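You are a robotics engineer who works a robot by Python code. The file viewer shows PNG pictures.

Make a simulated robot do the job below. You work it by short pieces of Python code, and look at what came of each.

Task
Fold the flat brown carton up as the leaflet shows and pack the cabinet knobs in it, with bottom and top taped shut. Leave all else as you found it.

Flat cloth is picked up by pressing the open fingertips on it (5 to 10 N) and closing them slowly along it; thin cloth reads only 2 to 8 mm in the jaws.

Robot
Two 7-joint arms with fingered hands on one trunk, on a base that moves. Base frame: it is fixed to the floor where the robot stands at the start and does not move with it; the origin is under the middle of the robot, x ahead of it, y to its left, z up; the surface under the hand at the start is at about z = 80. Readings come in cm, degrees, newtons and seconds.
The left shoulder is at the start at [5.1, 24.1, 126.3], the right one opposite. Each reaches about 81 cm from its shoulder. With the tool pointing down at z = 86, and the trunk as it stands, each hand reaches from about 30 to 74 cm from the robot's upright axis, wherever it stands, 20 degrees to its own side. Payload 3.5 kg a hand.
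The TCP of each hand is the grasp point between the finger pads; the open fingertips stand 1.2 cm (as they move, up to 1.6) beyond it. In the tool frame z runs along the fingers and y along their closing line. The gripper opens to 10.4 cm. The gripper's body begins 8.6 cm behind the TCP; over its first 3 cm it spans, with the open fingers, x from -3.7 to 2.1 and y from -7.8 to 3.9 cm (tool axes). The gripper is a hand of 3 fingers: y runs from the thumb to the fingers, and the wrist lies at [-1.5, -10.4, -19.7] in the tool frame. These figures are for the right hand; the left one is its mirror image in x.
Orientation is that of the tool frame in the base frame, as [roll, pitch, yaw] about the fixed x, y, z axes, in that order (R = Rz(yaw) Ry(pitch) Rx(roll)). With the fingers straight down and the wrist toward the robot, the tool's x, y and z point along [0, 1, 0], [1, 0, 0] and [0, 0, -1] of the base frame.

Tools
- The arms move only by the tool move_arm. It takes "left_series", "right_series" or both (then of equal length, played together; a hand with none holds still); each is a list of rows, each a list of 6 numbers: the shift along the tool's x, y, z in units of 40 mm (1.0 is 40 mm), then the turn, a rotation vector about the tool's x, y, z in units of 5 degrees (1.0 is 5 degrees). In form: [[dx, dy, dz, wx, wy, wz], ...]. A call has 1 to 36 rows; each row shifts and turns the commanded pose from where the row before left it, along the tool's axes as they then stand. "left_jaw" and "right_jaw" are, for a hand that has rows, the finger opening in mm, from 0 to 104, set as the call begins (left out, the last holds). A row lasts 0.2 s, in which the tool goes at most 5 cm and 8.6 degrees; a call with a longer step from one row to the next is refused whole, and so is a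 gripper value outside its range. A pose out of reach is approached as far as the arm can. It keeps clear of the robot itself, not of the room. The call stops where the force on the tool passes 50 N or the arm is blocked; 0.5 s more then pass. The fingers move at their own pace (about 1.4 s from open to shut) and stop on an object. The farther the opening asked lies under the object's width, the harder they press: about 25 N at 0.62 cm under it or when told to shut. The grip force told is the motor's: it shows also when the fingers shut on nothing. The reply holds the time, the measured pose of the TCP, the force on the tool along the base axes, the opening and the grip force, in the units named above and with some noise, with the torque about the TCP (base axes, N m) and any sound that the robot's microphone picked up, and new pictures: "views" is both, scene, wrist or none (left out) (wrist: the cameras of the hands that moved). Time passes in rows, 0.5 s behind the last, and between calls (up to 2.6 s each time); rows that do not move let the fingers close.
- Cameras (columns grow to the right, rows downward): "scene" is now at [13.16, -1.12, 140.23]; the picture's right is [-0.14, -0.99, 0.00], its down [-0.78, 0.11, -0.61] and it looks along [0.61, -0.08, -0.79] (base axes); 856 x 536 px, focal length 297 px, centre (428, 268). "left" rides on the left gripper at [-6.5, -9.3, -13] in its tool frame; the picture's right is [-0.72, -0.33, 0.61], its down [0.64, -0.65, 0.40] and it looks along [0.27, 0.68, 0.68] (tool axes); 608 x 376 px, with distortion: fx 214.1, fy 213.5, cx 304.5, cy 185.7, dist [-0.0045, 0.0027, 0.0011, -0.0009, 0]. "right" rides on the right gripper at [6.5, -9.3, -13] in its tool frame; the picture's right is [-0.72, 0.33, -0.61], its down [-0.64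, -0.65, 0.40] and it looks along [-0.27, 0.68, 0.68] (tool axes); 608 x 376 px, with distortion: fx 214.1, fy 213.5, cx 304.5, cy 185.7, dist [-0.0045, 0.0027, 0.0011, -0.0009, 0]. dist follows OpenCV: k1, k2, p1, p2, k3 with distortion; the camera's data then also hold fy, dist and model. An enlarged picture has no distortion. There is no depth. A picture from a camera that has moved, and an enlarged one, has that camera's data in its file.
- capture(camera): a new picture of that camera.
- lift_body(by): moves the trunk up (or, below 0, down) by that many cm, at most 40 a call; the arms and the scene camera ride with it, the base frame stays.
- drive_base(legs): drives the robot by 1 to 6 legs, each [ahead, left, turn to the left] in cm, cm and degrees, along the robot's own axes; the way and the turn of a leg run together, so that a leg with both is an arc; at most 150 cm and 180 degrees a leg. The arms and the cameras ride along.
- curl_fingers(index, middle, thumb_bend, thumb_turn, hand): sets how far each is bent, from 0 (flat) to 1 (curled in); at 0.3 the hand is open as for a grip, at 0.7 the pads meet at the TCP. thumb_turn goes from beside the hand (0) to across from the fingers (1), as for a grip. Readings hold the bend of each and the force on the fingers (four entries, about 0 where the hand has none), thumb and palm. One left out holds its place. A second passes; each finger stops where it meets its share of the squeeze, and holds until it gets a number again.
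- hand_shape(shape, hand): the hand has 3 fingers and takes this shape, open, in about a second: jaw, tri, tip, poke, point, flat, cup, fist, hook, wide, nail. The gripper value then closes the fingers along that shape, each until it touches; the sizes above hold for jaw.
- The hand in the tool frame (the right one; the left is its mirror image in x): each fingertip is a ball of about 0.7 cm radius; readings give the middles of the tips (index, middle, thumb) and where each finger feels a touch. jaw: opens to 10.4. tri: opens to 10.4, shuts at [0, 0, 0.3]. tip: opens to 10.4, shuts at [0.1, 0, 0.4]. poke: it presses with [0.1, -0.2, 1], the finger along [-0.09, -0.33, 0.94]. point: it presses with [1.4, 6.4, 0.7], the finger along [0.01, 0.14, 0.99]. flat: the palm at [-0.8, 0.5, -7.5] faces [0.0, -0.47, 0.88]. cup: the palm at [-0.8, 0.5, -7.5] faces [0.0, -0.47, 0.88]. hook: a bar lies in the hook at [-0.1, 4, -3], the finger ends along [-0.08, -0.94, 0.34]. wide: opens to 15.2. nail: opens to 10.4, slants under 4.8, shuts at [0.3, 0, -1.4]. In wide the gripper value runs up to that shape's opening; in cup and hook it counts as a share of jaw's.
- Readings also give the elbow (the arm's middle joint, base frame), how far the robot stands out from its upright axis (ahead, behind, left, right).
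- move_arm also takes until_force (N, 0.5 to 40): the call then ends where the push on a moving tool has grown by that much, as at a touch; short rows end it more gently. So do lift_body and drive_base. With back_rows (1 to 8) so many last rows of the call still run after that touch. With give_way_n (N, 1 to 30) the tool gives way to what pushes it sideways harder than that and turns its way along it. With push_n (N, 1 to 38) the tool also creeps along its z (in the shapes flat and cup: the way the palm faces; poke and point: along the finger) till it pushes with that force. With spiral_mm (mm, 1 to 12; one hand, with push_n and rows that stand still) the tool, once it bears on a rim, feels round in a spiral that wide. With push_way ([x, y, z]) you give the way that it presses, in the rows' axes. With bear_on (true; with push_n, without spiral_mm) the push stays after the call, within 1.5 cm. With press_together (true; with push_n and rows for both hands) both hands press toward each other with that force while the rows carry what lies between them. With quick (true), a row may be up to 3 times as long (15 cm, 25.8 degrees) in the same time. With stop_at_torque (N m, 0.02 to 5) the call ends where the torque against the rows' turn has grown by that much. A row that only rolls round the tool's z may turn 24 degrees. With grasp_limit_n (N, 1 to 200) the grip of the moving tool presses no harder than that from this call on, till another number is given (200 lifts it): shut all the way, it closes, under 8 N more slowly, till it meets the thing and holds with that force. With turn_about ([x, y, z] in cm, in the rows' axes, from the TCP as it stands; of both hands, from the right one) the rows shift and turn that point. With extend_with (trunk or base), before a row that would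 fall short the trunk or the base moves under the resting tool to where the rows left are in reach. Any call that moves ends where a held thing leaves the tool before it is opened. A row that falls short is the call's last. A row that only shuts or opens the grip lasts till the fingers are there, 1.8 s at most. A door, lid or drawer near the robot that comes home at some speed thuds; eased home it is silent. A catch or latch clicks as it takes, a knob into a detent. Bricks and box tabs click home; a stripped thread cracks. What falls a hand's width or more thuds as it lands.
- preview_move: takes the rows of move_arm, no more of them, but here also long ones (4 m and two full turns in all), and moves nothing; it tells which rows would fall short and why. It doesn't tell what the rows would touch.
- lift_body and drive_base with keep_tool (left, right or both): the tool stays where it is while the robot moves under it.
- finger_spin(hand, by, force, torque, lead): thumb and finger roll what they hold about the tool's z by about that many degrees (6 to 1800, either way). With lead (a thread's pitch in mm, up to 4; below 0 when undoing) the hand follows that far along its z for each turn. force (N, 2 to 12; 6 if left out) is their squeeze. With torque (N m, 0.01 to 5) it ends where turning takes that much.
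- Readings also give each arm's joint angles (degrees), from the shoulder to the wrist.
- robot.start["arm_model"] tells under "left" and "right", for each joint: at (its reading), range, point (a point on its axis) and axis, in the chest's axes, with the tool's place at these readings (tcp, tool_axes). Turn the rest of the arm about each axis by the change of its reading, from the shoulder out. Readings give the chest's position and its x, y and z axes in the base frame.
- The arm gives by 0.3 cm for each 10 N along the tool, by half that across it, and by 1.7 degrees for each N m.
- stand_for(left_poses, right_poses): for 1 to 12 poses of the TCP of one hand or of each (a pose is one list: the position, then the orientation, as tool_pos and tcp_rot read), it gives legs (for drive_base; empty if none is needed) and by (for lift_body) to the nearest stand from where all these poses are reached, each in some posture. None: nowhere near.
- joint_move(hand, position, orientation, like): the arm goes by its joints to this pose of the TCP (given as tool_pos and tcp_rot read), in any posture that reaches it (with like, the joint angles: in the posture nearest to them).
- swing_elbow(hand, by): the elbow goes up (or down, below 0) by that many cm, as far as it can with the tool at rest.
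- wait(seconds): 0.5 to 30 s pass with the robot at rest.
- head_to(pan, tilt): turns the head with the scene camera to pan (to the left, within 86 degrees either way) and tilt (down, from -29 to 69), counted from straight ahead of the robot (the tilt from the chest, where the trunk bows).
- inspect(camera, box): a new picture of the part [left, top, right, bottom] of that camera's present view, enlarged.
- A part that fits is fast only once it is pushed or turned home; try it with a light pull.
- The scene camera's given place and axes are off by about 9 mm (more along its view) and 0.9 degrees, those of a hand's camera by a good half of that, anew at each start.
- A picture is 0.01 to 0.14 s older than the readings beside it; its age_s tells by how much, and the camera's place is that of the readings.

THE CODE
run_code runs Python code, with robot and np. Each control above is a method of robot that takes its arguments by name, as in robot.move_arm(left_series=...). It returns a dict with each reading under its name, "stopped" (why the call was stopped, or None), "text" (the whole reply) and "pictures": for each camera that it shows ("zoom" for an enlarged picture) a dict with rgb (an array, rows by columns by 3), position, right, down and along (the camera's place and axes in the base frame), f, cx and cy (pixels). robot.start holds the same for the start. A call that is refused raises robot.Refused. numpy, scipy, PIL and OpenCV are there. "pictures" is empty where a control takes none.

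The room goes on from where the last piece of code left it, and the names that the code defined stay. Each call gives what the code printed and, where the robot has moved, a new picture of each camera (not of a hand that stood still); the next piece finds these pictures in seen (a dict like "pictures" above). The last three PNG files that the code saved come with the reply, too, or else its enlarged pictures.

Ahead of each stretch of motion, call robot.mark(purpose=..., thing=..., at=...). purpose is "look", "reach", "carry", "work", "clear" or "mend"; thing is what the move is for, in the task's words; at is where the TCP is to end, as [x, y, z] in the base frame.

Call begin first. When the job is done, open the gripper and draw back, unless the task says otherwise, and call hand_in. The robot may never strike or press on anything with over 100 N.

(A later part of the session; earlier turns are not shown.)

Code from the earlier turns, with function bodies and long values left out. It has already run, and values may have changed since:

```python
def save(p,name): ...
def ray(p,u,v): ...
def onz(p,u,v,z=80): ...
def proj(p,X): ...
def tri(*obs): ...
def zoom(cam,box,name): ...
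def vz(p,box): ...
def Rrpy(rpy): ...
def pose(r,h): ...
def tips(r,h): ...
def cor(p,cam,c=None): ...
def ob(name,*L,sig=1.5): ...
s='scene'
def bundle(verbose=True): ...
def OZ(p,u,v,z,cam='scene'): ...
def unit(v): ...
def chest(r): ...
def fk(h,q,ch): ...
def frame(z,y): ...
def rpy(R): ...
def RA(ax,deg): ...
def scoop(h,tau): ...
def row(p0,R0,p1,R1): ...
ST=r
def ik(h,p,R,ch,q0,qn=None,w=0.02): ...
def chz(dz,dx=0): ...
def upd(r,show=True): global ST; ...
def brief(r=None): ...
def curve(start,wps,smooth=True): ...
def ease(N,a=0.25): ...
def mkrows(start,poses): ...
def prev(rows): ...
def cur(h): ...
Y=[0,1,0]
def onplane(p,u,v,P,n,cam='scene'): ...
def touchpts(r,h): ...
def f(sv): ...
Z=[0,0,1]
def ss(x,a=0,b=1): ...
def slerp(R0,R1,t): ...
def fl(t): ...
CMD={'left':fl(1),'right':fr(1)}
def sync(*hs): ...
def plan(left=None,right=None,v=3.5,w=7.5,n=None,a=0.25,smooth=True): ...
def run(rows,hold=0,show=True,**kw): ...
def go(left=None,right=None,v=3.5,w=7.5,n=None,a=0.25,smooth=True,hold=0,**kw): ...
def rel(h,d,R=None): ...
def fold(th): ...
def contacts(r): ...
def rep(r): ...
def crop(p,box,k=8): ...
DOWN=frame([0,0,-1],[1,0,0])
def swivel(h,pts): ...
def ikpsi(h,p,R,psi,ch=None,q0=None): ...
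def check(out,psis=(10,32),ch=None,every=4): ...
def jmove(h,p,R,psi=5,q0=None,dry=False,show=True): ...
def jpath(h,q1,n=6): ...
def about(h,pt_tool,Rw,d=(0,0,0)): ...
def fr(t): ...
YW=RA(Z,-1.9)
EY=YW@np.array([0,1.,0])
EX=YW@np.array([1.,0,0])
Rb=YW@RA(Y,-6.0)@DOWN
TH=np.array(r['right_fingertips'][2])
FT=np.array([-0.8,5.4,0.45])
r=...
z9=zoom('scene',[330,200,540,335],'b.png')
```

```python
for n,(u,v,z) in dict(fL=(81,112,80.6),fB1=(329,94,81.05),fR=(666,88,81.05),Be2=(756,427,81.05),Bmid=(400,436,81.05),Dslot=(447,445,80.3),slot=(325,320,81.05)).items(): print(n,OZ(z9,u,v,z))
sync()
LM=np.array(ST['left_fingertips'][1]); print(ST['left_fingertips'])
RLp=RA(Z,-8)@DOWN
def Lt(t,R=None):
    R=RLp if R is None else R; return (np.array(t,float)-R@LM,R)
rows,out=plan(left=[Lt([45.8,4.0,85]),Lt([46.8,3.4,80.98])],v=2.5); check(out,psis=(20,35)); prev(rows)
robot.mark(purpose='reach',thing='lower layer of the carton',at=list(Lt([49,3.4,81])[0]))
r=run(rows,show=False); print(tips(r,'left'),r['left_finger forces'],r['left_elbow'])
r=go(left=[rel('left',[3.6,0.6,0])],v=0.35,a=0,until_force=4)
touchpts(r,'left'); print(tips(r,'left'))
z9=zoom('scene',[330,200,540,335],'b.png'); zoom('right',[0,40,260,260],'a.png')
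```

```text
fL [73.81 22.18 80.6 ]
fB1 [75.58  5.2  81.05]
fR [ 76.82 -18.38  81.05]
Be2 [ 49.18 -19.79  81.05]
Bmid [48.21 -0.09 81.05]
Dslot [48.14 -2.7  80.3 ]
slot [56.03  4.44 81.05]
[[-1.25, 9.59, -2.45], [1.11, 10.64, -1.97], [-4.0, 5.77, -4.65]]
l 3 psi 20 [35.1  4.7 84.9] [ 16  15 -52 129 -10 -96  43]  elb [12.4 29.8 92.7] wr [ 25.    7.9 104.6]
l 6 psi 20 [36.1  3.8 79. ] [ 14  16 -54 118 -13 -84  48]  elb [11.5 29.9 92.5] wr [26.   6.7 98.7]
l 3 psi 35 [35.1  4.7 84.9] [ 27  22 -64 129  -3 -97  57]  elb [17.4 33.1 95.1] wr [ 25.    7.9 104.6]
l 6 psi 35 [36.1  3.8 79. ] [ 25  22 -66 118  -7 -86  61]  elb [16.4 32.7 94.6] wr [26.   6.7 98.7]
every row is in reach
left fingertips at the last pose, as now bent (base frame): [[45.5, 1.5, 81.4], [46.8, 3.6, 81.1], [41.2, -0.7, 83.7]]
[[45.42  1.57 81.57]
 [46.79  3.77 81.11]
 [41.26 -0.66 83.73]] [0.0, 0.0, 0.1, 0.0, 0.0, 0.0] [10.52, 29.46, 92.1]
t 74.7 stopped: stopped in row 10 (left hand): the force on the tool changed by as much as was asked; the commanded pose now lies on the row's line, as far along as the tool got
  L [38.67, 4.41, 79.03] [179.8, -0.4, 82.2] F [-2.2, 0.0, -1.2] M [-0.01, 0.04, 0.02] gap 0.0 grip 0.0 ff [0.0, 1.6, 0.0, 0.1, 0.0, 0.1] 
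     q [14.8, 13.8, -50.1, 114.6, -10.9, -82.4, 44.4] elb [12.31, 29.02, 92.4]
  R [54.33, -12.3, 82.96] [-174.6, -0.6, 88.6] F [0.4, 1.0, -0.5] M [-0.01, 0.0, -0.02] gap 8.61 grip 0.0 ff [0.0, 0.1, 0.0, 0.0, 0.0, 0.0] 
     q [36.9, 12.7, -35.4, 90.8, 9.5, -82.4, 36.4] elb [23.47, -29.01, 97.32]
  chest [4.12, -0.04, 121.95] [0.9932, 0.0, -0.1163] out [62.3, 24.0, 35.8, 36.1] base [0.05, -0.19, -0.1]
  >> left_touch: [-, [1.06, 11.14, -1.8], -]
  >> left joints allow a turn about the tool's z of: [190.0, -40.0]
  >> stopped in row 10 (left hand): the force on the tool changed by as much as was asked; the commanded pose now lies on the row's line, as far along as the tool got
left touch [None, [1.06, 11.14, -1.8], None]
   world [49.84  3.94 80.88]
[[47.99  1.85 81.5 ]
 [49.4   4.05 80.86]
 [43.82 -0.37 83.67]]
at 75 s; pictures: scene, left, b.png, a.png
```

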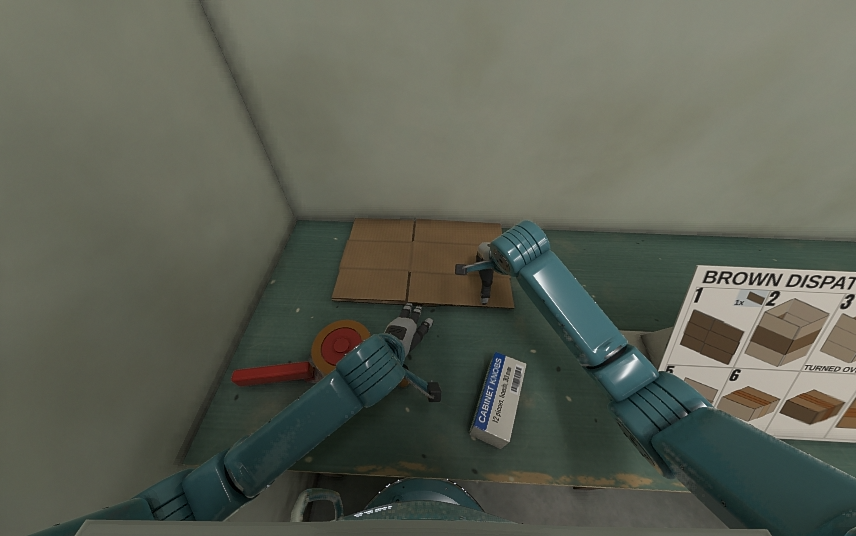

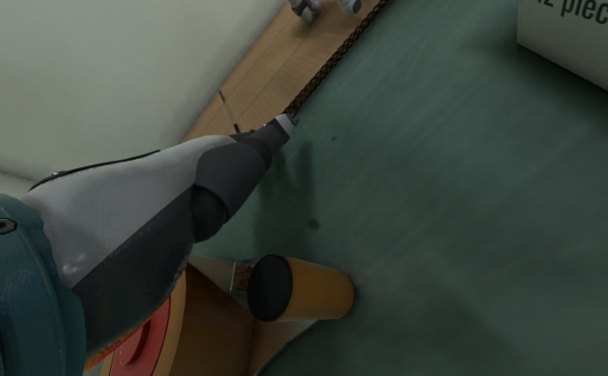

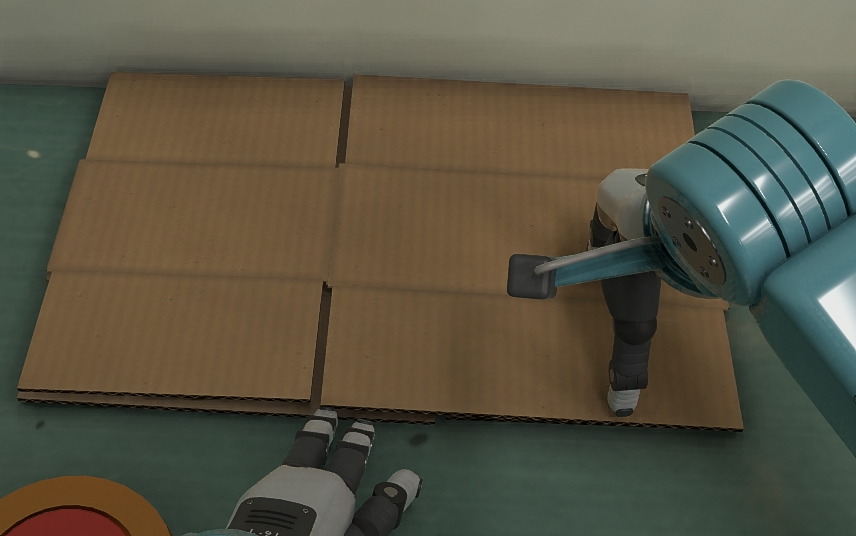

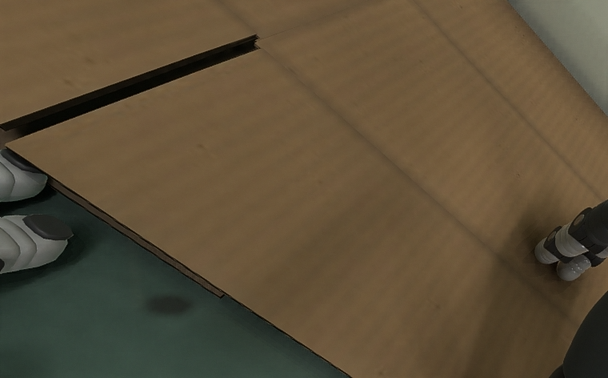

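```python
for n,(u,v,z) in dict(fL=(112,72,80.6),fR=(689,93,81.05),Be1=(321,405,81.05),Be2=(743,428,81.05),Bmid=(620,422,81.05),Ae=(311,399,81.0),Dslot=(435,422,80.3),Bh=(332,287,81.05),Rn=(728,308,81.05),Ln=(48,271,80.6),Lf=(80,159,80.6)).items(): print(n,OZ(z9,u,v,z))
robot.mark(purpose='mend',thing='long flap of the carton',at=[54,-12.3,81.6])
r=upd(robot.curl_fingers(index=0.33,middle=0.33,thumb_bend=0.33,hand='right'),False)
TH=np.array(r['right_fingertips'][2]); print(r['right_fingertips'])
YW=RA(Z,-2.3); EY=YW@np.array([0,1.,0]); EX=YW@np.array([1.,0,0])
Rb=YW@RA(Y,-6.0)@DOWN; Rm=slerp(CMD['right'][1],Rb,.5)
sync()
r=go(left=[Lt([48.9,3.6,81.0]),Lt([48.9,3.0,81.2])],right=[(np.array([48.2,-12.3,82.4])-Rm@TH,Rm),(np.array([48.3,-12.3,80.85])-Rb@TH,Rb)],n=5,a=0.2,show=False)
print(tips(r,'right'),r['right_finger forces'],tips(r,'left'))
FT=np.array([-0.8,5.4,0.45])
r=go(right=[about('right',FT,RA(EY,0.6),[0.35,0,-0.85])],n=3,a=0,hold=1)
touchpts(r,'right'); print(tips(r,'right'),r['right_bend'])
```

```text
fL [77.96 20.76 80.6 ]
fR [ 76.36 -19.93  81.05]
Be1 [50.12  4.36 81.05]
Be2 [ 49.1  -19.05  81.05]
Bmid [ 49.35 -12.27  81.05]
Ae [50.54  4.94 81.  ]
Dslot [49.61 -2.03 80.3 ]
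Bh [58.52  4.16 81.05]
Rn [ 57.46 -19.58  81.05]
Ln [59.73 21.63 80.6 ]
Lf [69.32 21.44 80.6 ]
[[0.58, 5.37, 0.41], [-1.07, 5.46, 0.41], [0.01, -5.6, 0.3]]
[[ 59.19 -12.3   81.81]
 [ 59.22 -13.95  81.81]
 [ 48.25 -12.42  80.81]] [0.0, 0.1, 0.0, 0.0, 0.0, 0.0] [[47.7   0.89 81.63]
 [49.08  2.9  81.26]
 [43.53 -1.29 83.83]]
t 79.0 stopped: None
  L [38.24, 3.47, 79.36] [179.8, 0.1, 82.0] F [-0.1, -0.6, -0.9] M [-0.02, 0.0, 0.0] gap 0.0 grip 0.1 ff [0.0, 0.1, 0.0, 0.0, 0.0, 0.1] 
     q [14.7, 12.6, -50.7, 114.5, -11.5, -83.0, 44.4] elb [12.37, 28.31, 92.53]
  R [54.21, -12.57, 81.54] [173.9, -0.1, 87.6] F [-7.5, -1.2, 12.0] M [-0.07, -0.27, -0.09] gap 9.94 grip 7.9 ff [0.0, 8.2, 0.0, 0.1, 6.8, 0.0] 
     q [29.3, 15.1, -37.6, 96.2, -2.3, -72.1, 42.6] elb [19.6, -30.13, 95.5]
  chest [4.15, 0.07, 122.02] [0.9934, -0.0001, -0.1151] out [61.5, 24.0, 35.2, 37.2] base [0.05, -0.19, -0.1]
  >> right_touch: [-, [-0.7, 6.2, 1.19], [0.0, -5.38, 0.31]]
  >> right joints allow a turn about the tool's z of: [110.0, -130.0]
right touch [None, [-0.7, 6.2, 1.19], [0.0, -5.38, 0.31]]
   world [ 60.47 -13.53  81.01]
   world [ 48.9  -12.35  80.66]
[[ 60.05 -12.25  81.8 ]
 [ 60.09 -13.95  81.84]
 [ 48.61 -12.26  80.65]] [0.32, 0.3, 0.32, 0.98]
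at 79 s; pictures: scene, right, left
```

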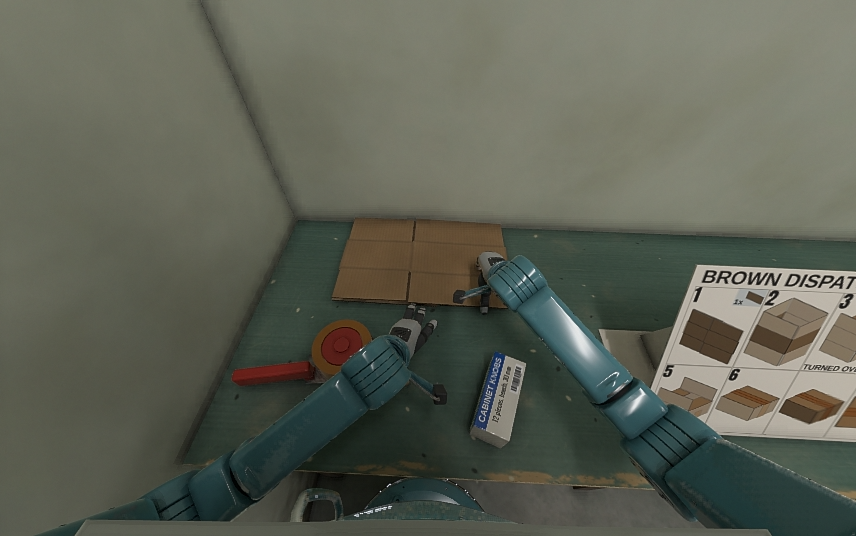

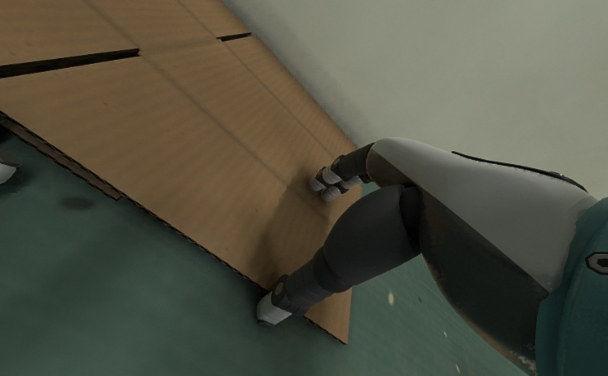

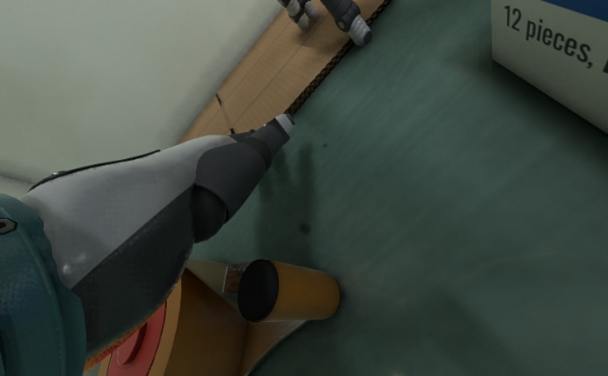

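```python
robot.mark(purpose='work',thing='long flap of the carton',at=[54.3,-12.4,82.4])
r=upd(robot.curl_fingers(thumb_bend=0.7,hand='right'),False)
r=go(right=[about('right',FT,RA(EY,8.3),[0.15,0,-0.15])],n=6,a=0.2)
touchpts(r,'right'); print(tips(r,'right'),r['right_bend'])
zl7=zoom('left',[240,0,440,160],'a.png')
```

```text
t 81.9 stopped: None
  L [38.16, 3.52, 79.25] [179.8, 0.1, 82.0] F [-0.3, -0.4, 0.1] M [0.03, -0.04, 0.0] gap 0.0 grip 0.0 ff [0.1, 0.0, 0.0, 0.0, 0.0, 0.0] 
     q [14.7, 12.6, -50.7, 114.5, -11.5, -83.0, 44.4] elb [12.16, 28.62, 92.44]
  R [54.32, -12.62, 82.26] [-179.4, 0.0, 87.9] F [-13.9, -1.6, 16.3] M [-0.17, -1.1, 0.09] gap 9.33 grip 16.0 ff [0.0, 18.9, 0.0, 0.0, 13.4, 0.1] 
     q [33.9, 13.5, -36.2, 93.1, 4.4, -78.6, 38.7] elb [21.83, -29.4, 96.08]
  chest [3.97, 0.1, 121.92] [0.9935, 0.0, -0.1141] out [61.7, 24.0, 35.2, 36.4] base [0.05, -0.19, -0.1]
  >> right_touch: [-, [-0.75, 5.56, 1.33], [0.08, -5.0, 0.07]]
  >> right joints allow a turn about the tool's z of: [100.0, -110.0]
right touch [None, [-0.75, 5.56, 1.33], [0.08, -5.0, 0.07]]
   world [ 59.83 -13.57  80.87]
   world [ 49.33 -12.36  82.24]
[[ 59.7  -12.3   81.81]
 [ 59.67 -13.92  81.73]
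 [ 49.   -12.45  82.17]] [0.34, 0.33, 0.39, 0.98]
at 82 s; pictures: scene, right, a.png
```

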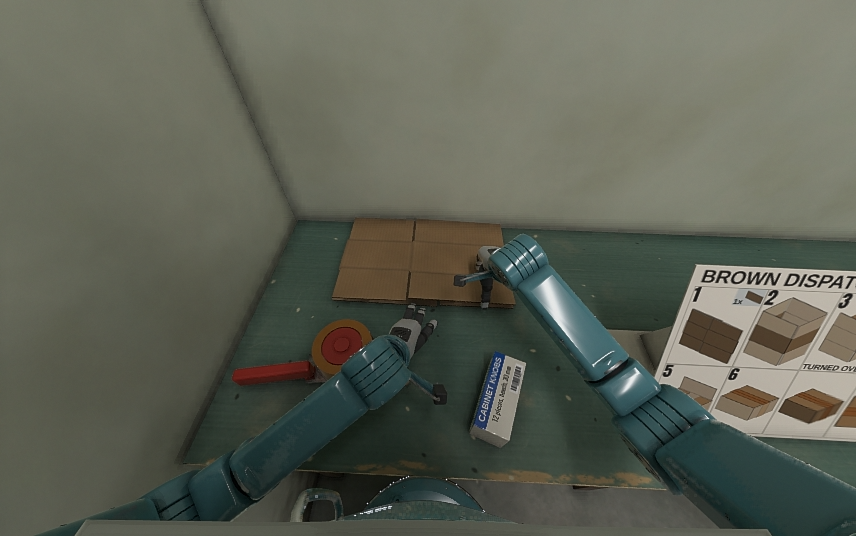

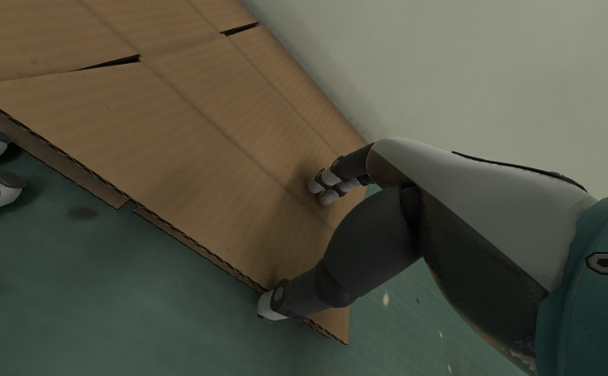

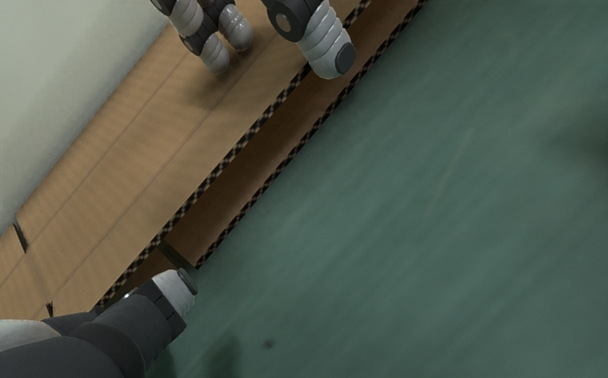

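```python
print(tips(ST,'left'))
sync('left')
robot.mark(purpose='reach',thing='lower layer of the carton',at=list(CMD['left'][0]+[2.6,-0.2,0]))
r=go(left=[rel('left',[2.6,-0.2,-0.03])],v=0.5,a=0,until_force=6)
touchpts(r,'left'); touchpts(r,'right'); print(tips(r,'left'),tips(r,'right'))
zoom('right',[0,60,200,260],'a.png'); zoom('scene',[370,260,520,345],'b.png')
```

```text
[[47.47  0.95 81.74]
 [48.82  3.14 81.23]
 [43.3  -1.23 83.93]]
t 83.5 stopped: stopped in row 6 (left hand): the force on the tool changed by as much as was asked; the commanded pose now lies on the row's line, as far along as the tool got
  L [39.77, 3.3, 79.19] [179.8, 0.0, 82.0] F [-3.0, 1.9, 0.6] M [-0.03, -0.14, 0.03] gap 0.0 grip 0.1 ff [0.1, 4.6, 0.0, 0.0, 0.0, 0.1] 
     q [16.4, 11.6, -49.7, 112.0, -10.5, -82.1, 43.7] elb [13.25, 27.86, 92.39]
  R [54.17, -12.68, 82.05] [-179.5, 0.3, 88.1] F [-9.0, -1.3, 1.3] M [0.0, -0.01, 0.05] gap 9.25 grip 4.9 ff [0.2, 0.4, 0.1, 0.1, 9.3, 0.1] 
     q [33.3, 13.8, -36.4, 93.9, 4.0, -78.5, 38.9] elb [21.58, -29.27, 96.13]
  chest [4.12, 0.03, 121.98] [0.9933, 0.0, -0.1155] out [61.8, 24.0, 34.7, 36.6] base [0.06, -0.19, -0.1]
  >> left_touch: [-, [1.17, 10.14, -3.39], -]
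  >> right_touch: [-, [-0.68, 5.9, 1.03], [0.08, -4.66, 0.05]]
  >> left joints allow a turn about the tool's z of: [190.0, -30.0]
  >> stopped in row 6 (left hand): the force on the tool changed by as much as was asked; the commanded pose now lies on the row's line, as far along as the tool got
left touch [None, [1.17, 10.14, -3.39], None]
   world [49.96  3.05 82.62]
right touch [None, [-0.68, 5.9, 1.03], [0.08, -4.66, 0.05]]
   world [ 60.03 -13.56  80.97]
   world [ 49.51 -12.45  82.04]
[[49.08  0.73 81.67]
 [50.45  2.88 81.13]
 [44.91 -1.46 83.86]] [[ 59.6  -12.31  81.65]
 [ 59.88 -13.98  81.74]
 [ 48.8  -12.42  81.91]]
at 84 s; pictures: scene, left, a.png, b.png
```

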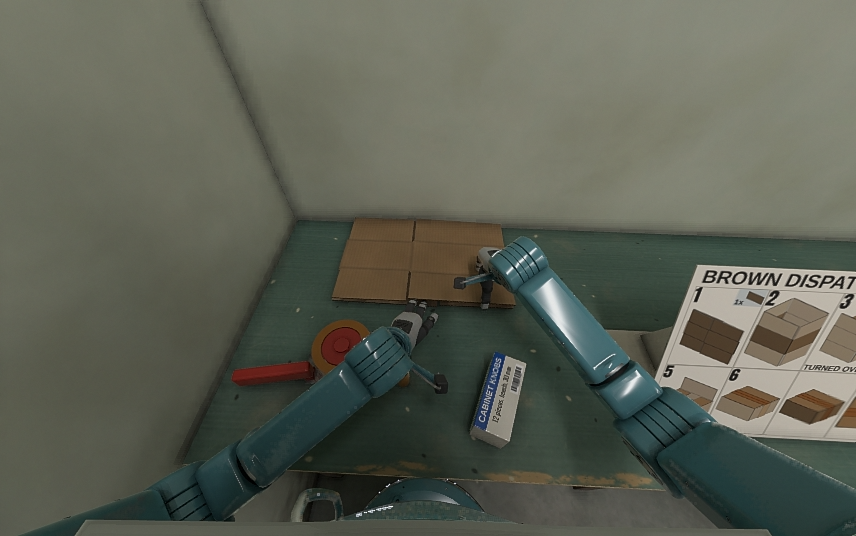

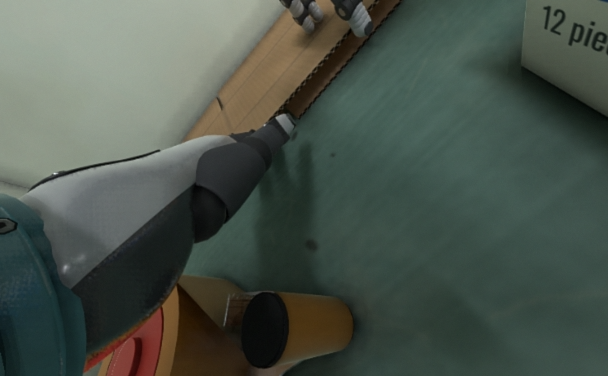

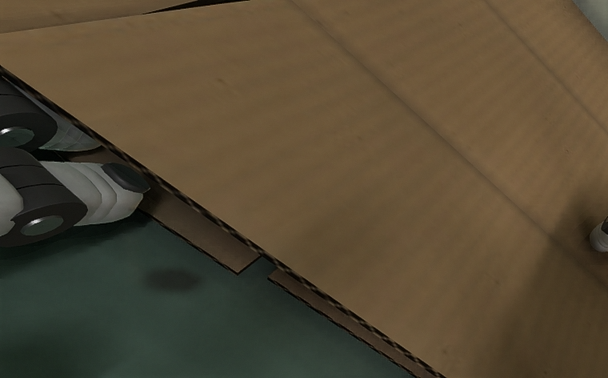

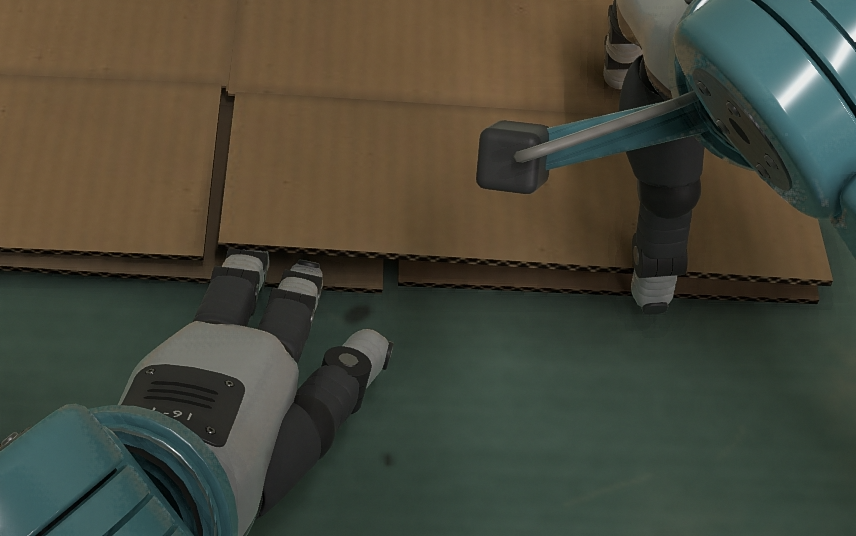

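```python
print(ST['left_bend'])
sync()
robot.mark(purpose='work',thing='long flap of the carton',at=[54.5,-12.6,82.6])
p0,R0=CMD['right']; c0=p0+R0@FT
def fr(t):
    R=RA(EY,6.8*t)@R0; c=c0+np.array([0.35,0,-0.85])*ss(t,-0.1,0.5); return c-R@FT,R
pl,Rl=CMD['left']; l0=pl+Rl@LM
def fl(t):
    R=RA(Y,-5*t)@Rl; return l0+np.array([-0.15*ss(t,0,.3),0,0])-R@LM,R
r=go(fl,fr,n=6,a=0)
touchpts(r,'left'); touchpts(r,'right'); print(tips(r,'left'),tips(r,'right'))
zoom('right',[0,60,200,260],'a.png'); zoom('left',[240,0,440,160],'b.png')
```

```text
[0.0, 0.0, 0.7, 0.0]
t 85.8 stopped: None
  L [39.89, 3.33, 78.26] [174.6, -0.7, 81.7] F [-0.4, 0.2, 2.3] M [-0.01, -0.2, 0.01] gap 0.0 grip 0.1 ff [0.0, 1.8, 0.0, 0.0, 0.0, 0.0] 
     q [14.1, 13.1, -51.6, 111.4, -16.5, -76.1, 46.4] elb [12.06, 28.65, 92.52]
  R [54.68, -12.43, 82.72] [-174.6, 0.1, 88.5] F [-13.8, -0.4, 16.3] M [-0.1, -1.01, 0.18] gap 9.56 grip 15.9 ff [0.0, 16.6, 0.0, 0.0, 14.8, 0.1] 
     q [38.3, 13.0, -36.8, 89.0, 10.0, -81.9, 37.3] elb [23.72, -29.13, 97.67]
  chest [3.94, 0.13, 121.96] [0.9935, 0.0, -0.114] out [62.4, 24.0, 35.3, 36.3] base [0.05, -0.19, -0.1]
  >> left_touch: [-, [1.03, 10.39, -1.15], -]
  >> right_touch: [-, [-0.8, 5.59, 1.29], [0.01, -5.05, 0.1]]
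  >> left joints allow a turn about the tool's z of: [180.0, -30.0]
  >> right joints allow a turn about the tool's z of: [80.0, -100.0]
left touch [None, [1.03, 10.39, -1.15], None]
   world [50.16  2.85 80.4 ]
right touch [None, [-0.8, 5.59, 1.29], [0.01, -5.05, 0.1]]
   world [ 60.1  -13.38  80.91]
   world [ 49.65 -12.29  83.1 ]
[[48.92  0.71 81.59]
 [50.27  2.88 80.99]
 [44.55 -1.46 83.38]] [[ 60.1  -11.96  81.75]
 [ 59.94 -13.83  81.7 ]
 [ 49.05 -12.27  83.02]]
at 86 s; pictures: scene, right, left, a.png, b.png
```

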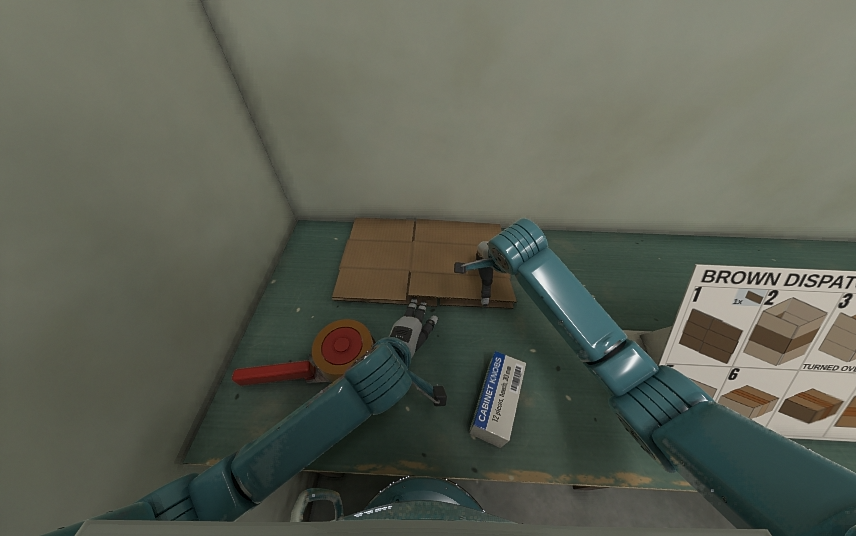

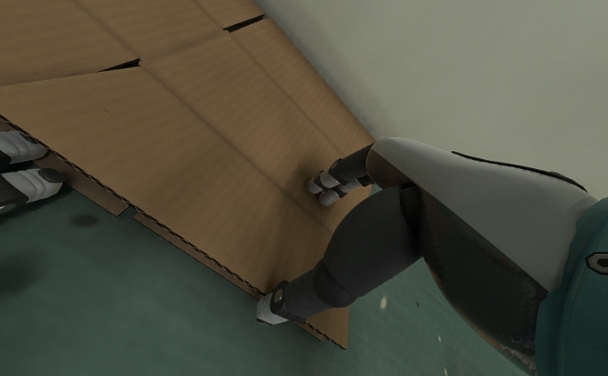

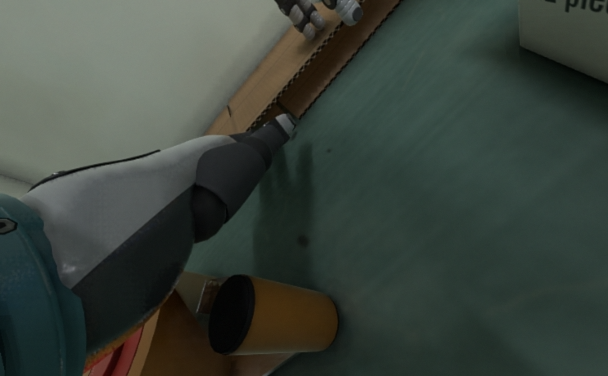

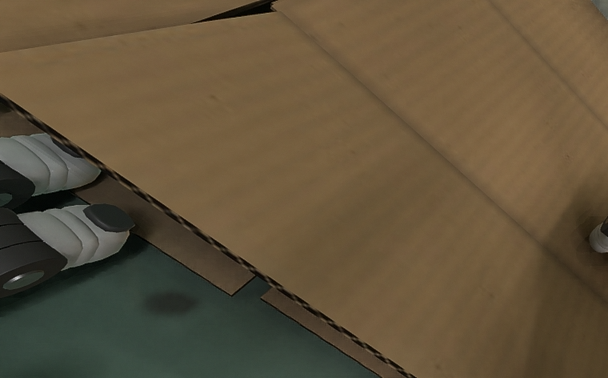

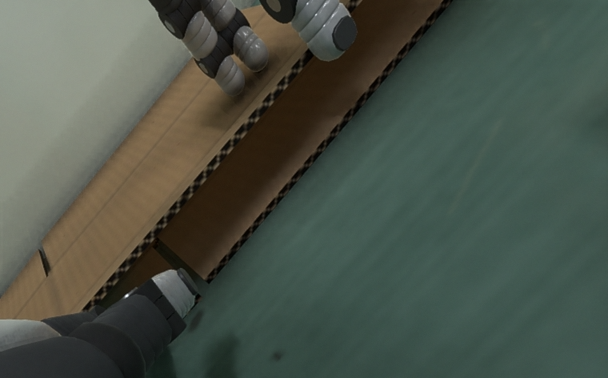

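```python
r=go(right=[about('right',FT,RA(EY,6.0),[0.08,0,0])],n=4,a=0.2,show=False)
print(r['stopped'],r['right_finger forces']); touchpts(r,'right'); print(tips(r,'right'))
if not r['stopped']:
    robot.mark(purpose='reach',thing='lower layer of the carton',at=list(CMD['left'][0]+[3.1,-0.4,0]))
    r=go(left=[rel('left',[0.4,-0.05,0.25]),rel('left',[3.1,-0.4,0.22])],v=0.7,a=0.2)
touchpts(r,'left'); touchpts(r,'right'); print(tips(r,'left'),tips(r,'right'))
zoom('right',[0,60,200,260],'a.png'); zoom('scene',[370,260,520,345],'b.png')
```

```text
None [0.1, 16.4, 0.0, 0.0, 14.1, 0.0]
right touch [None, [-0.78, 5.48, 1.32], [0.01, -5.06, 0.19]]
   world [ 60.1  -13.28  80.91]
   world [ 50.01 -12.21  84.09]
[[ 60.3  -11.9   81.76]
 [ 60.02 -13.68  81.77]
 [ 49.44 -12.19  84.16]]
t 88.8 stopped: None
  L [42.76, 2.94, 78.44] [174.8, -0.6, 81.8] F [-2.8, 0.4, -1.3] M [-0.05, -0.11, 0.0] gap 0.0 grip 0.0 ff [0.1, 3.0, 0.0, 0.1, 0.1, 0.0] 
     q [18.1, 10.9, -49.7, 106.0, -13.5, -74.5, 44.8] elb [13.63, 27.44, 92.62]
  R [55.01, -12.36, 83.3] [-168.4, -0.3, 88.3] F [-10.9, -1.2, 17.5] M [-0.09, -0.87, 0.13] gap 9.5 grip 15.4 ff [0.0, 15.5, 0.1, 0.1, 14.5, 0.0] 
     q [42.5, 11.1, -35.3, 83.5, 14.8, -86.2, 34.6] elb [25.57, -28.23, 98.63]
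  chest [3.94, 0.14, 121.95] [0.9935, 0.0, -0.1141] out [62.9, 24.0, 34.0, 35.3] base [0.04, -0.19, -0.1]
  >> left_touch: [-, [1.14, 7.97, -5.45], -]
  >> right_touch: [-, [-0.72, 5.5, 1.27], [0.08, -5.03, 0.2]]
  >> left joints allow a turn about the tool's z of: [180.0, -30.0]
left touch [None, [1.14, 7.97, -5.45], None]
   world [50.28  2.94 84.6 ]
right touch [None, [-0.72, 5.5, 1.27], [0.08, -5.03, 0.2]]
   world [ 60.12 -13.22  80.95]
   world [ 50.05 -12.14  84.12]
[[51.81  0.34 81.74]
 [53.13  2.47 81.17]
 [47.45 -1.83 83.55]] [[ 60.29 -11.9   81.75]
 [ 60.01 -13.68  81.76]
 [ 49.44 -12.19  84.21]]
at 89 s; pictures: scene, right, left, a.png, b.png
```

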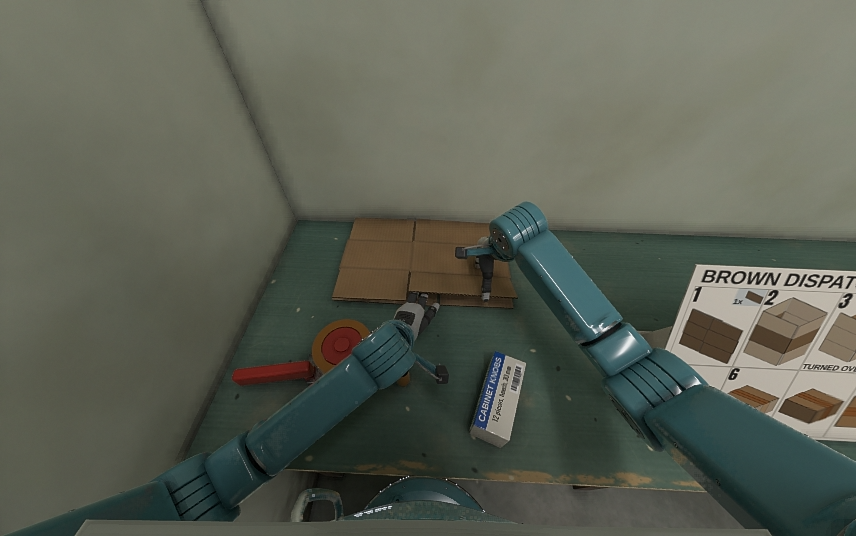

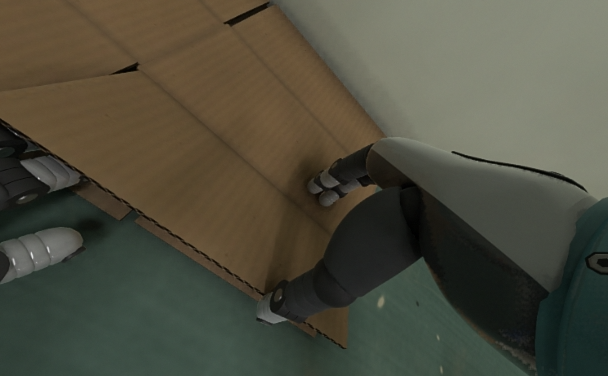

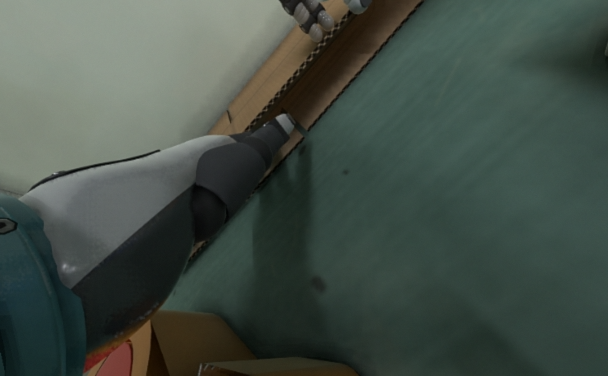

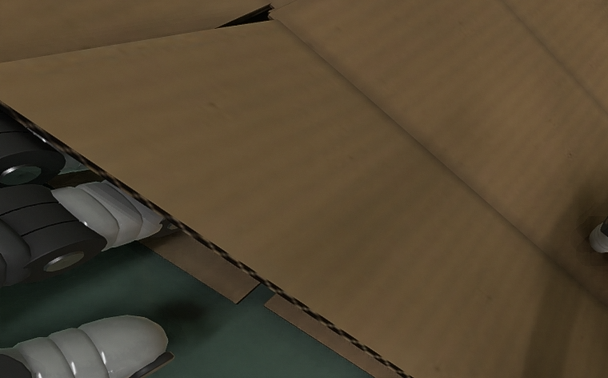

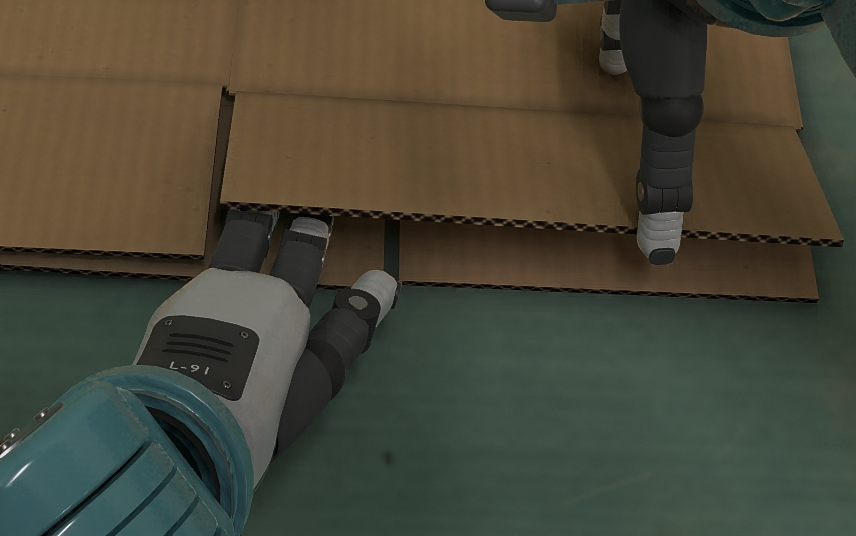

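```python
robot.mark(purpose='work',thing='lower layer of the carton',at=list(CMD['left'][0]+[0.8,0,-0.6]))
r=go(right=[about('right',FT,RA(EY,4.5),[0.05,0,0])],n=3,a=0.2,show=False)
print(r['stopped'],r['right_finger forces']); touchpts(r,'right')
r=go(left=[rel('left',[0.7,0.1,0]),rel('left',[0.75,0.1,-0.65])],n=4,a=0.1,hold=1)
touchpts(r,'left'); touchpts(r,'right'); print(tips(r,'left'),tips(r,'right'))
```

```text
None [4.3, 8.3, 0.0, 0.0, 0.0, 0.0]
right touch [[0.96, 6.11, 0.86], [-0.75, 5.04, 1.3], None]
   world [ 61.25 -11.83  81.04]
   world [ 60.04 -13.49  80.92]
t 91.1 stopped: stopped in row 4 (right hand): the held thing left the tool; the commanded pose is now the measured one
  L [43.56, 3.0, 78.41] [174.6, -0.8, 81.8] F [-1.4, -0.6, -0.6] M [0.04, -0.2, -0.04] gap 0.0 grip 0.0 ff [0.0, 5.5, 0.0, 0.1, 0.1, 0.0] 
     q [18.6, 10.8, -49.4, 105.4, -13.3, -74.0, 44.5] elb [14.36, 27.71, 92.65]
  R [55.77, -12.4, 83.77] [-164.3, -0.2, 88.2] F [0.0, -1.3, 2.3] M [-0.03, -0.1, -0.03] gap 6.69 grip 0.7 ff [0.0, 1.7, 0.1, 0.1, 0.0, 0.0] 
     q [46.3, 9.3, -34.4, 77.7, 17.3, -88.5, 32.4] elb [27.04, -27.57, 100.27]
  chest [4.16, -0.04, 121.95] [0.9932, -0.0003, -0.1164] out [63.8, 24.0, 34.0, 34.4] base [0.05, -0.2, -0.1]
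  >> left_touch: [-, [1.11, 7.21, -5.54], -]
  >> right_touch: [-, [-0.99, 5.24, 1.37], -]
  >> left joints allow a turn about the tool's z of: [180.0, -30.0]
  >> stopped in row 4 (right hand): the held thing left the tool; the commanded pose is now the measured one
left touch [None, [1.11, 7.21, -5.54], None]
   world [50.29  3.06 84.62]
right touch [None, [-0.99, 5.24, 1.37], None]
   world [ 60.41 -13.53  81.03]
[[52.6   0.39 81.73]
 [53.93  2.63 81.24]
 [48.23 -1.79 83.53]] [[ 60.59 -11.88  81.89]
 [ 60.38 -13.97  81.85]
 [ 52.98 -11.82  84.75]]
at 91 s; pictures: scene, right, left
```

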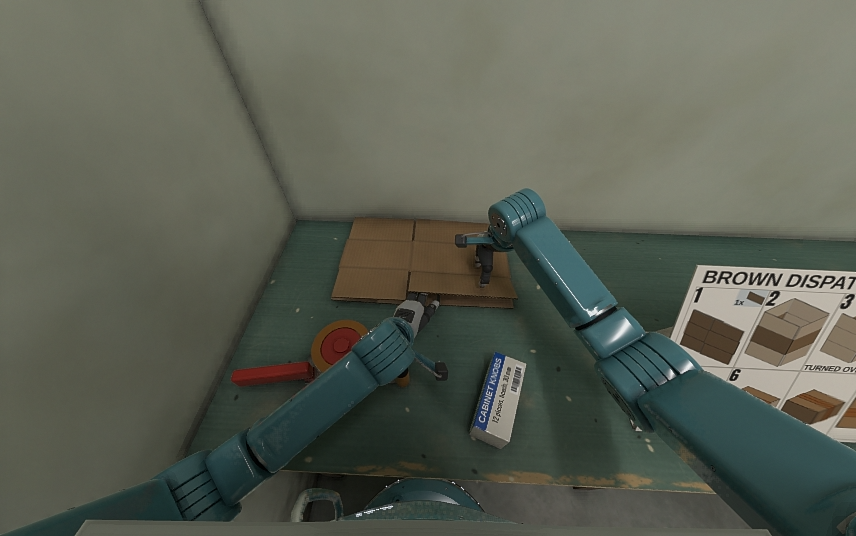

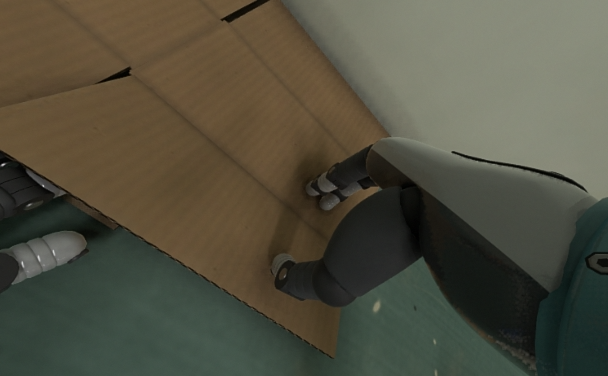

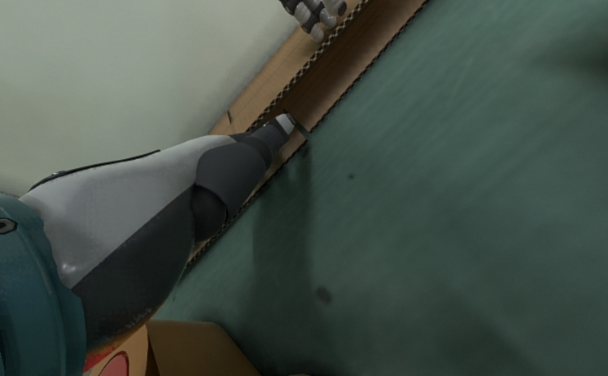

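```python
sync()
FB=np.array([-0.3,3.7,0.5])
def Rsc(tau,pol): return YW@RA(Y,-pol)@scoop('right',tau)
R2=Rsc(42,10); p0,R0=CMD['right']
b_pre=np.array([59.6,-21.6,81.3])
Rw=[(p0+[0,-0.8,3.8],slerp(R0,R2,.1)),(np.array([58,-16.5,89]),slerp(R0,R2,.55)),(b_pre+[0,0,2.5]-R2@FB,slerp(R0,R2,.95)),(b_pre-R2@FB,R2)]
pl,Rl=CMD['left']
fl=lambda t:(pl+np.array([0,0,-0.75])*ss(t,0,0.15),Rl)
rows,out=plan(fl,Rw,a=0.2); print(len(rows['right'])); check({'right':out['right']},psis=(32,))
robot.mark(purpose='reach',thing='right fold of the carton',at=list(Rw[-1][0]))
r=run(rows,right_jaw=60)
touchpts(r,'left'); touchpts(r,'right'); print(tips(r,'left'),tips(r,'right'),r['right_fingertips'])
z10=zoom('scene',[330,210,560,345],'a.png'); zr10=zoom('right',[200,100,420,300],'b.png'); zl10=zoom('left',[240,0,440,160],'c.png')
```

```text
16
r 3 psi 32 [ 55.9 -13.8  88.1] [ 50  13 -34  82  23 -97  49]  elb [ 28.3 -29.2 101.7] wr [ 51.5 -16.  109.9]
r 7 psi 32 [ 57.7 -16.1  89. ] [ 52  15 -31  78  27 -98  72]  elb [ 28.8 -30.4 102.7] wr [ 53.4 -19.6 110.6]
r 11 psi 32 [ 59.2 -18.6  88. ] [ 51  17 -28  74  31 -97  95]  elb [ 28.5 -31.8 102.8] wr [ 54.3 -23.3 109.4]
r 15 psi 32 [ 59.5 -19.2  84.2] [ 48  17 -27  71  32 -92 111]  elb [ 27.3 -31.8 101.5] wr [ 54.  -24.4 105.2]
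t 94.8 stopped: None
  L [43.77, 3.11, 77.57] [173.7, -0.8, 81.8] F [0.0, -1.1, 4.5] M [0.03, -0.54, -0.02] gap 9.57 grip 0.1 ff [0.0, 6.4, 0.0, 0.0, 0.1, 0.0] 
     q [18.1, 10.9, -49.7, 104.3, -14.5, -72.1, 45.3] elb [13.91, 27.38, 92.29]
  R [59.54, -18.86, 84.05] [-137.6, -9.3, -2.6] F [1.0, 0.0, -0.1] M [0.04, 0.03, -0.03] gap 6.09 grip 0.0 ff [0.0, 0.0, 0.0, 0.1, 0.0, 0.0] 
     q [46.1, 11.7, -17.6, 69.8, 23.5, -94.7, 105.0] elb [27.22, -29.57, 100.6]
  chest [4.17, -0.04, 121.91] [0.9932, 0.0, -0.1167] out [64.6, 24.0, 34.0, 35.6] base [0.05, -0.19, -0.1]
  >> left_touch: [-, [1.09, 10.7, -1.55], -]
  >> left joints allow a turn about the tool's z of: [220.0, -30.0]
  >> right joints allow a turn about the tool's z of: [40.0, -90.0]
left touch [None, [1.09, 10.7, -1.55], None]
   world [54.28  2.66 80.3 ]
right touch None
'NoneType' object is not iterable
[[52.75  0.54 81.15]
 [54.23  2.68 80.73]
 [48.36 -1.67 82.77]] [[ 60.5  -21.36  81.43]
 [ 58.7  -21.29  81.17]
 [ 59.33 -15.83  86.34]] [[0.64, 3.67, 0.38], [-1.18, 3.66, 0.35], [0.03, -3.79, 0.32]]
at 95 s; pictures: scene, right, left, a.png, b.png, c.png
```

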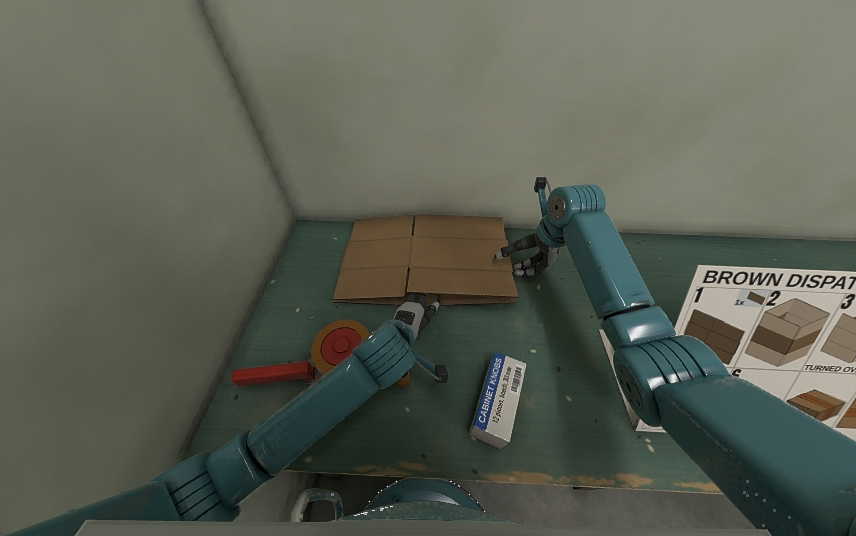

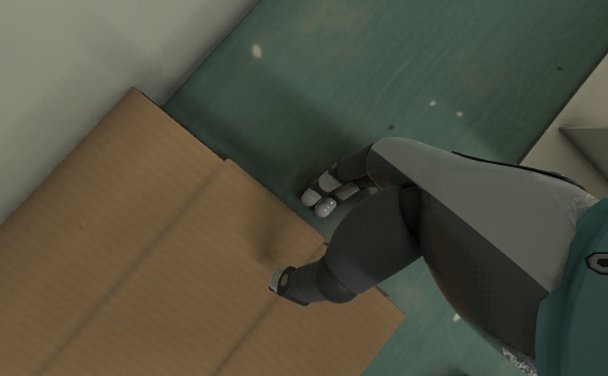

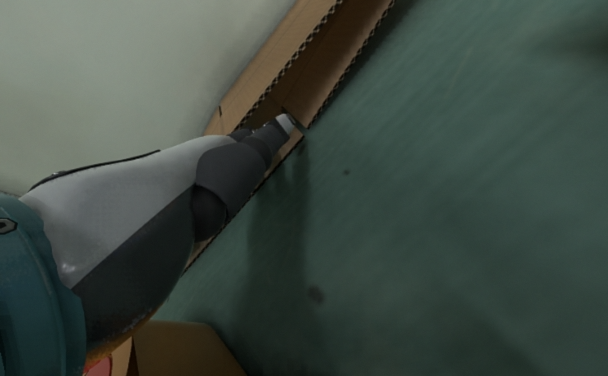

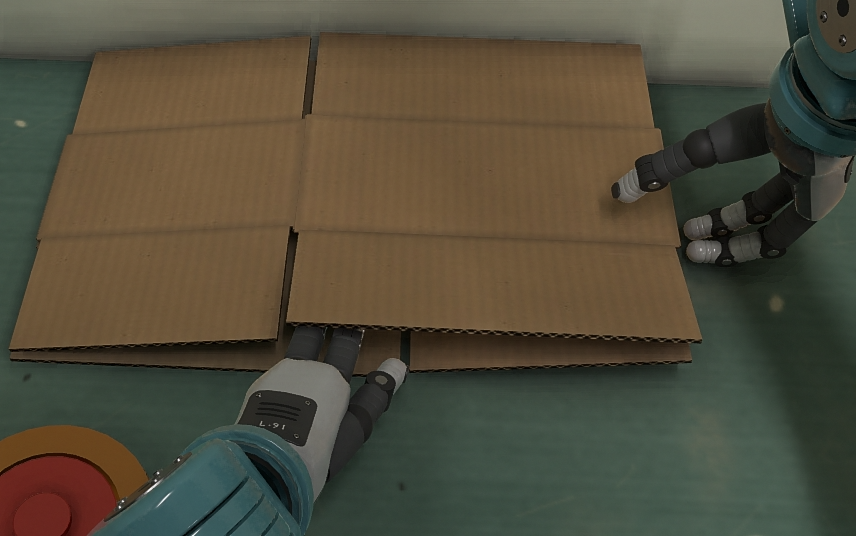

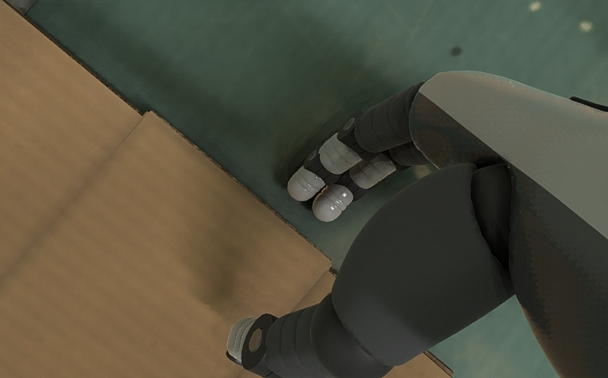

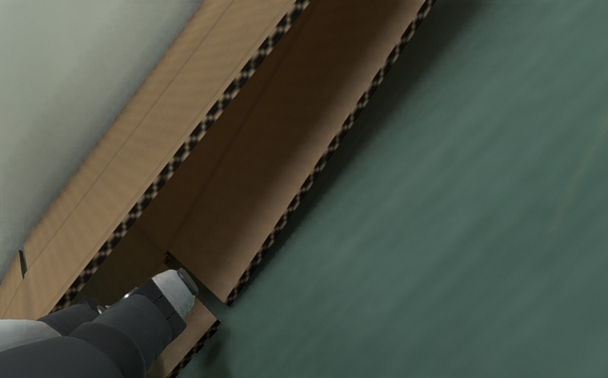

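```python
def T2(*a): return tri(*[(cor(p,c),u,v) for p,c,u,v in a])
print(T2((z10,s,661,128),(zr10,'right',151,110)),T2((z10,s,680,246),(zr10,'right',333,262)))
print('C flap slot corner',T2((z10,s,410,371),(zl10,'left',229,303)),OZ(z10,410,371,80.35),OZ(z10,402,373,80.3),'Lnear',OZ(z10,37,240,80.6),OZ(z10,10,359,80.3))
```

```text
(array([ 67.82, -20.05,  83.16]), [0.04, 0.04]) (array([ 57.55, -19.7 ,  83.13]), [0.09, 0.09])
C flap slot corner (array([49.94, -2.87, 80.22]), [0.07, 0.07]) [49.85 -2.79 80.35] [49.74 -2.32 80.3 ] Lnear [59.17 21.34 80.6 ] [50.24 21.24 80.3 ]
at 95 s; pictures: none, as the robot has not moved
```

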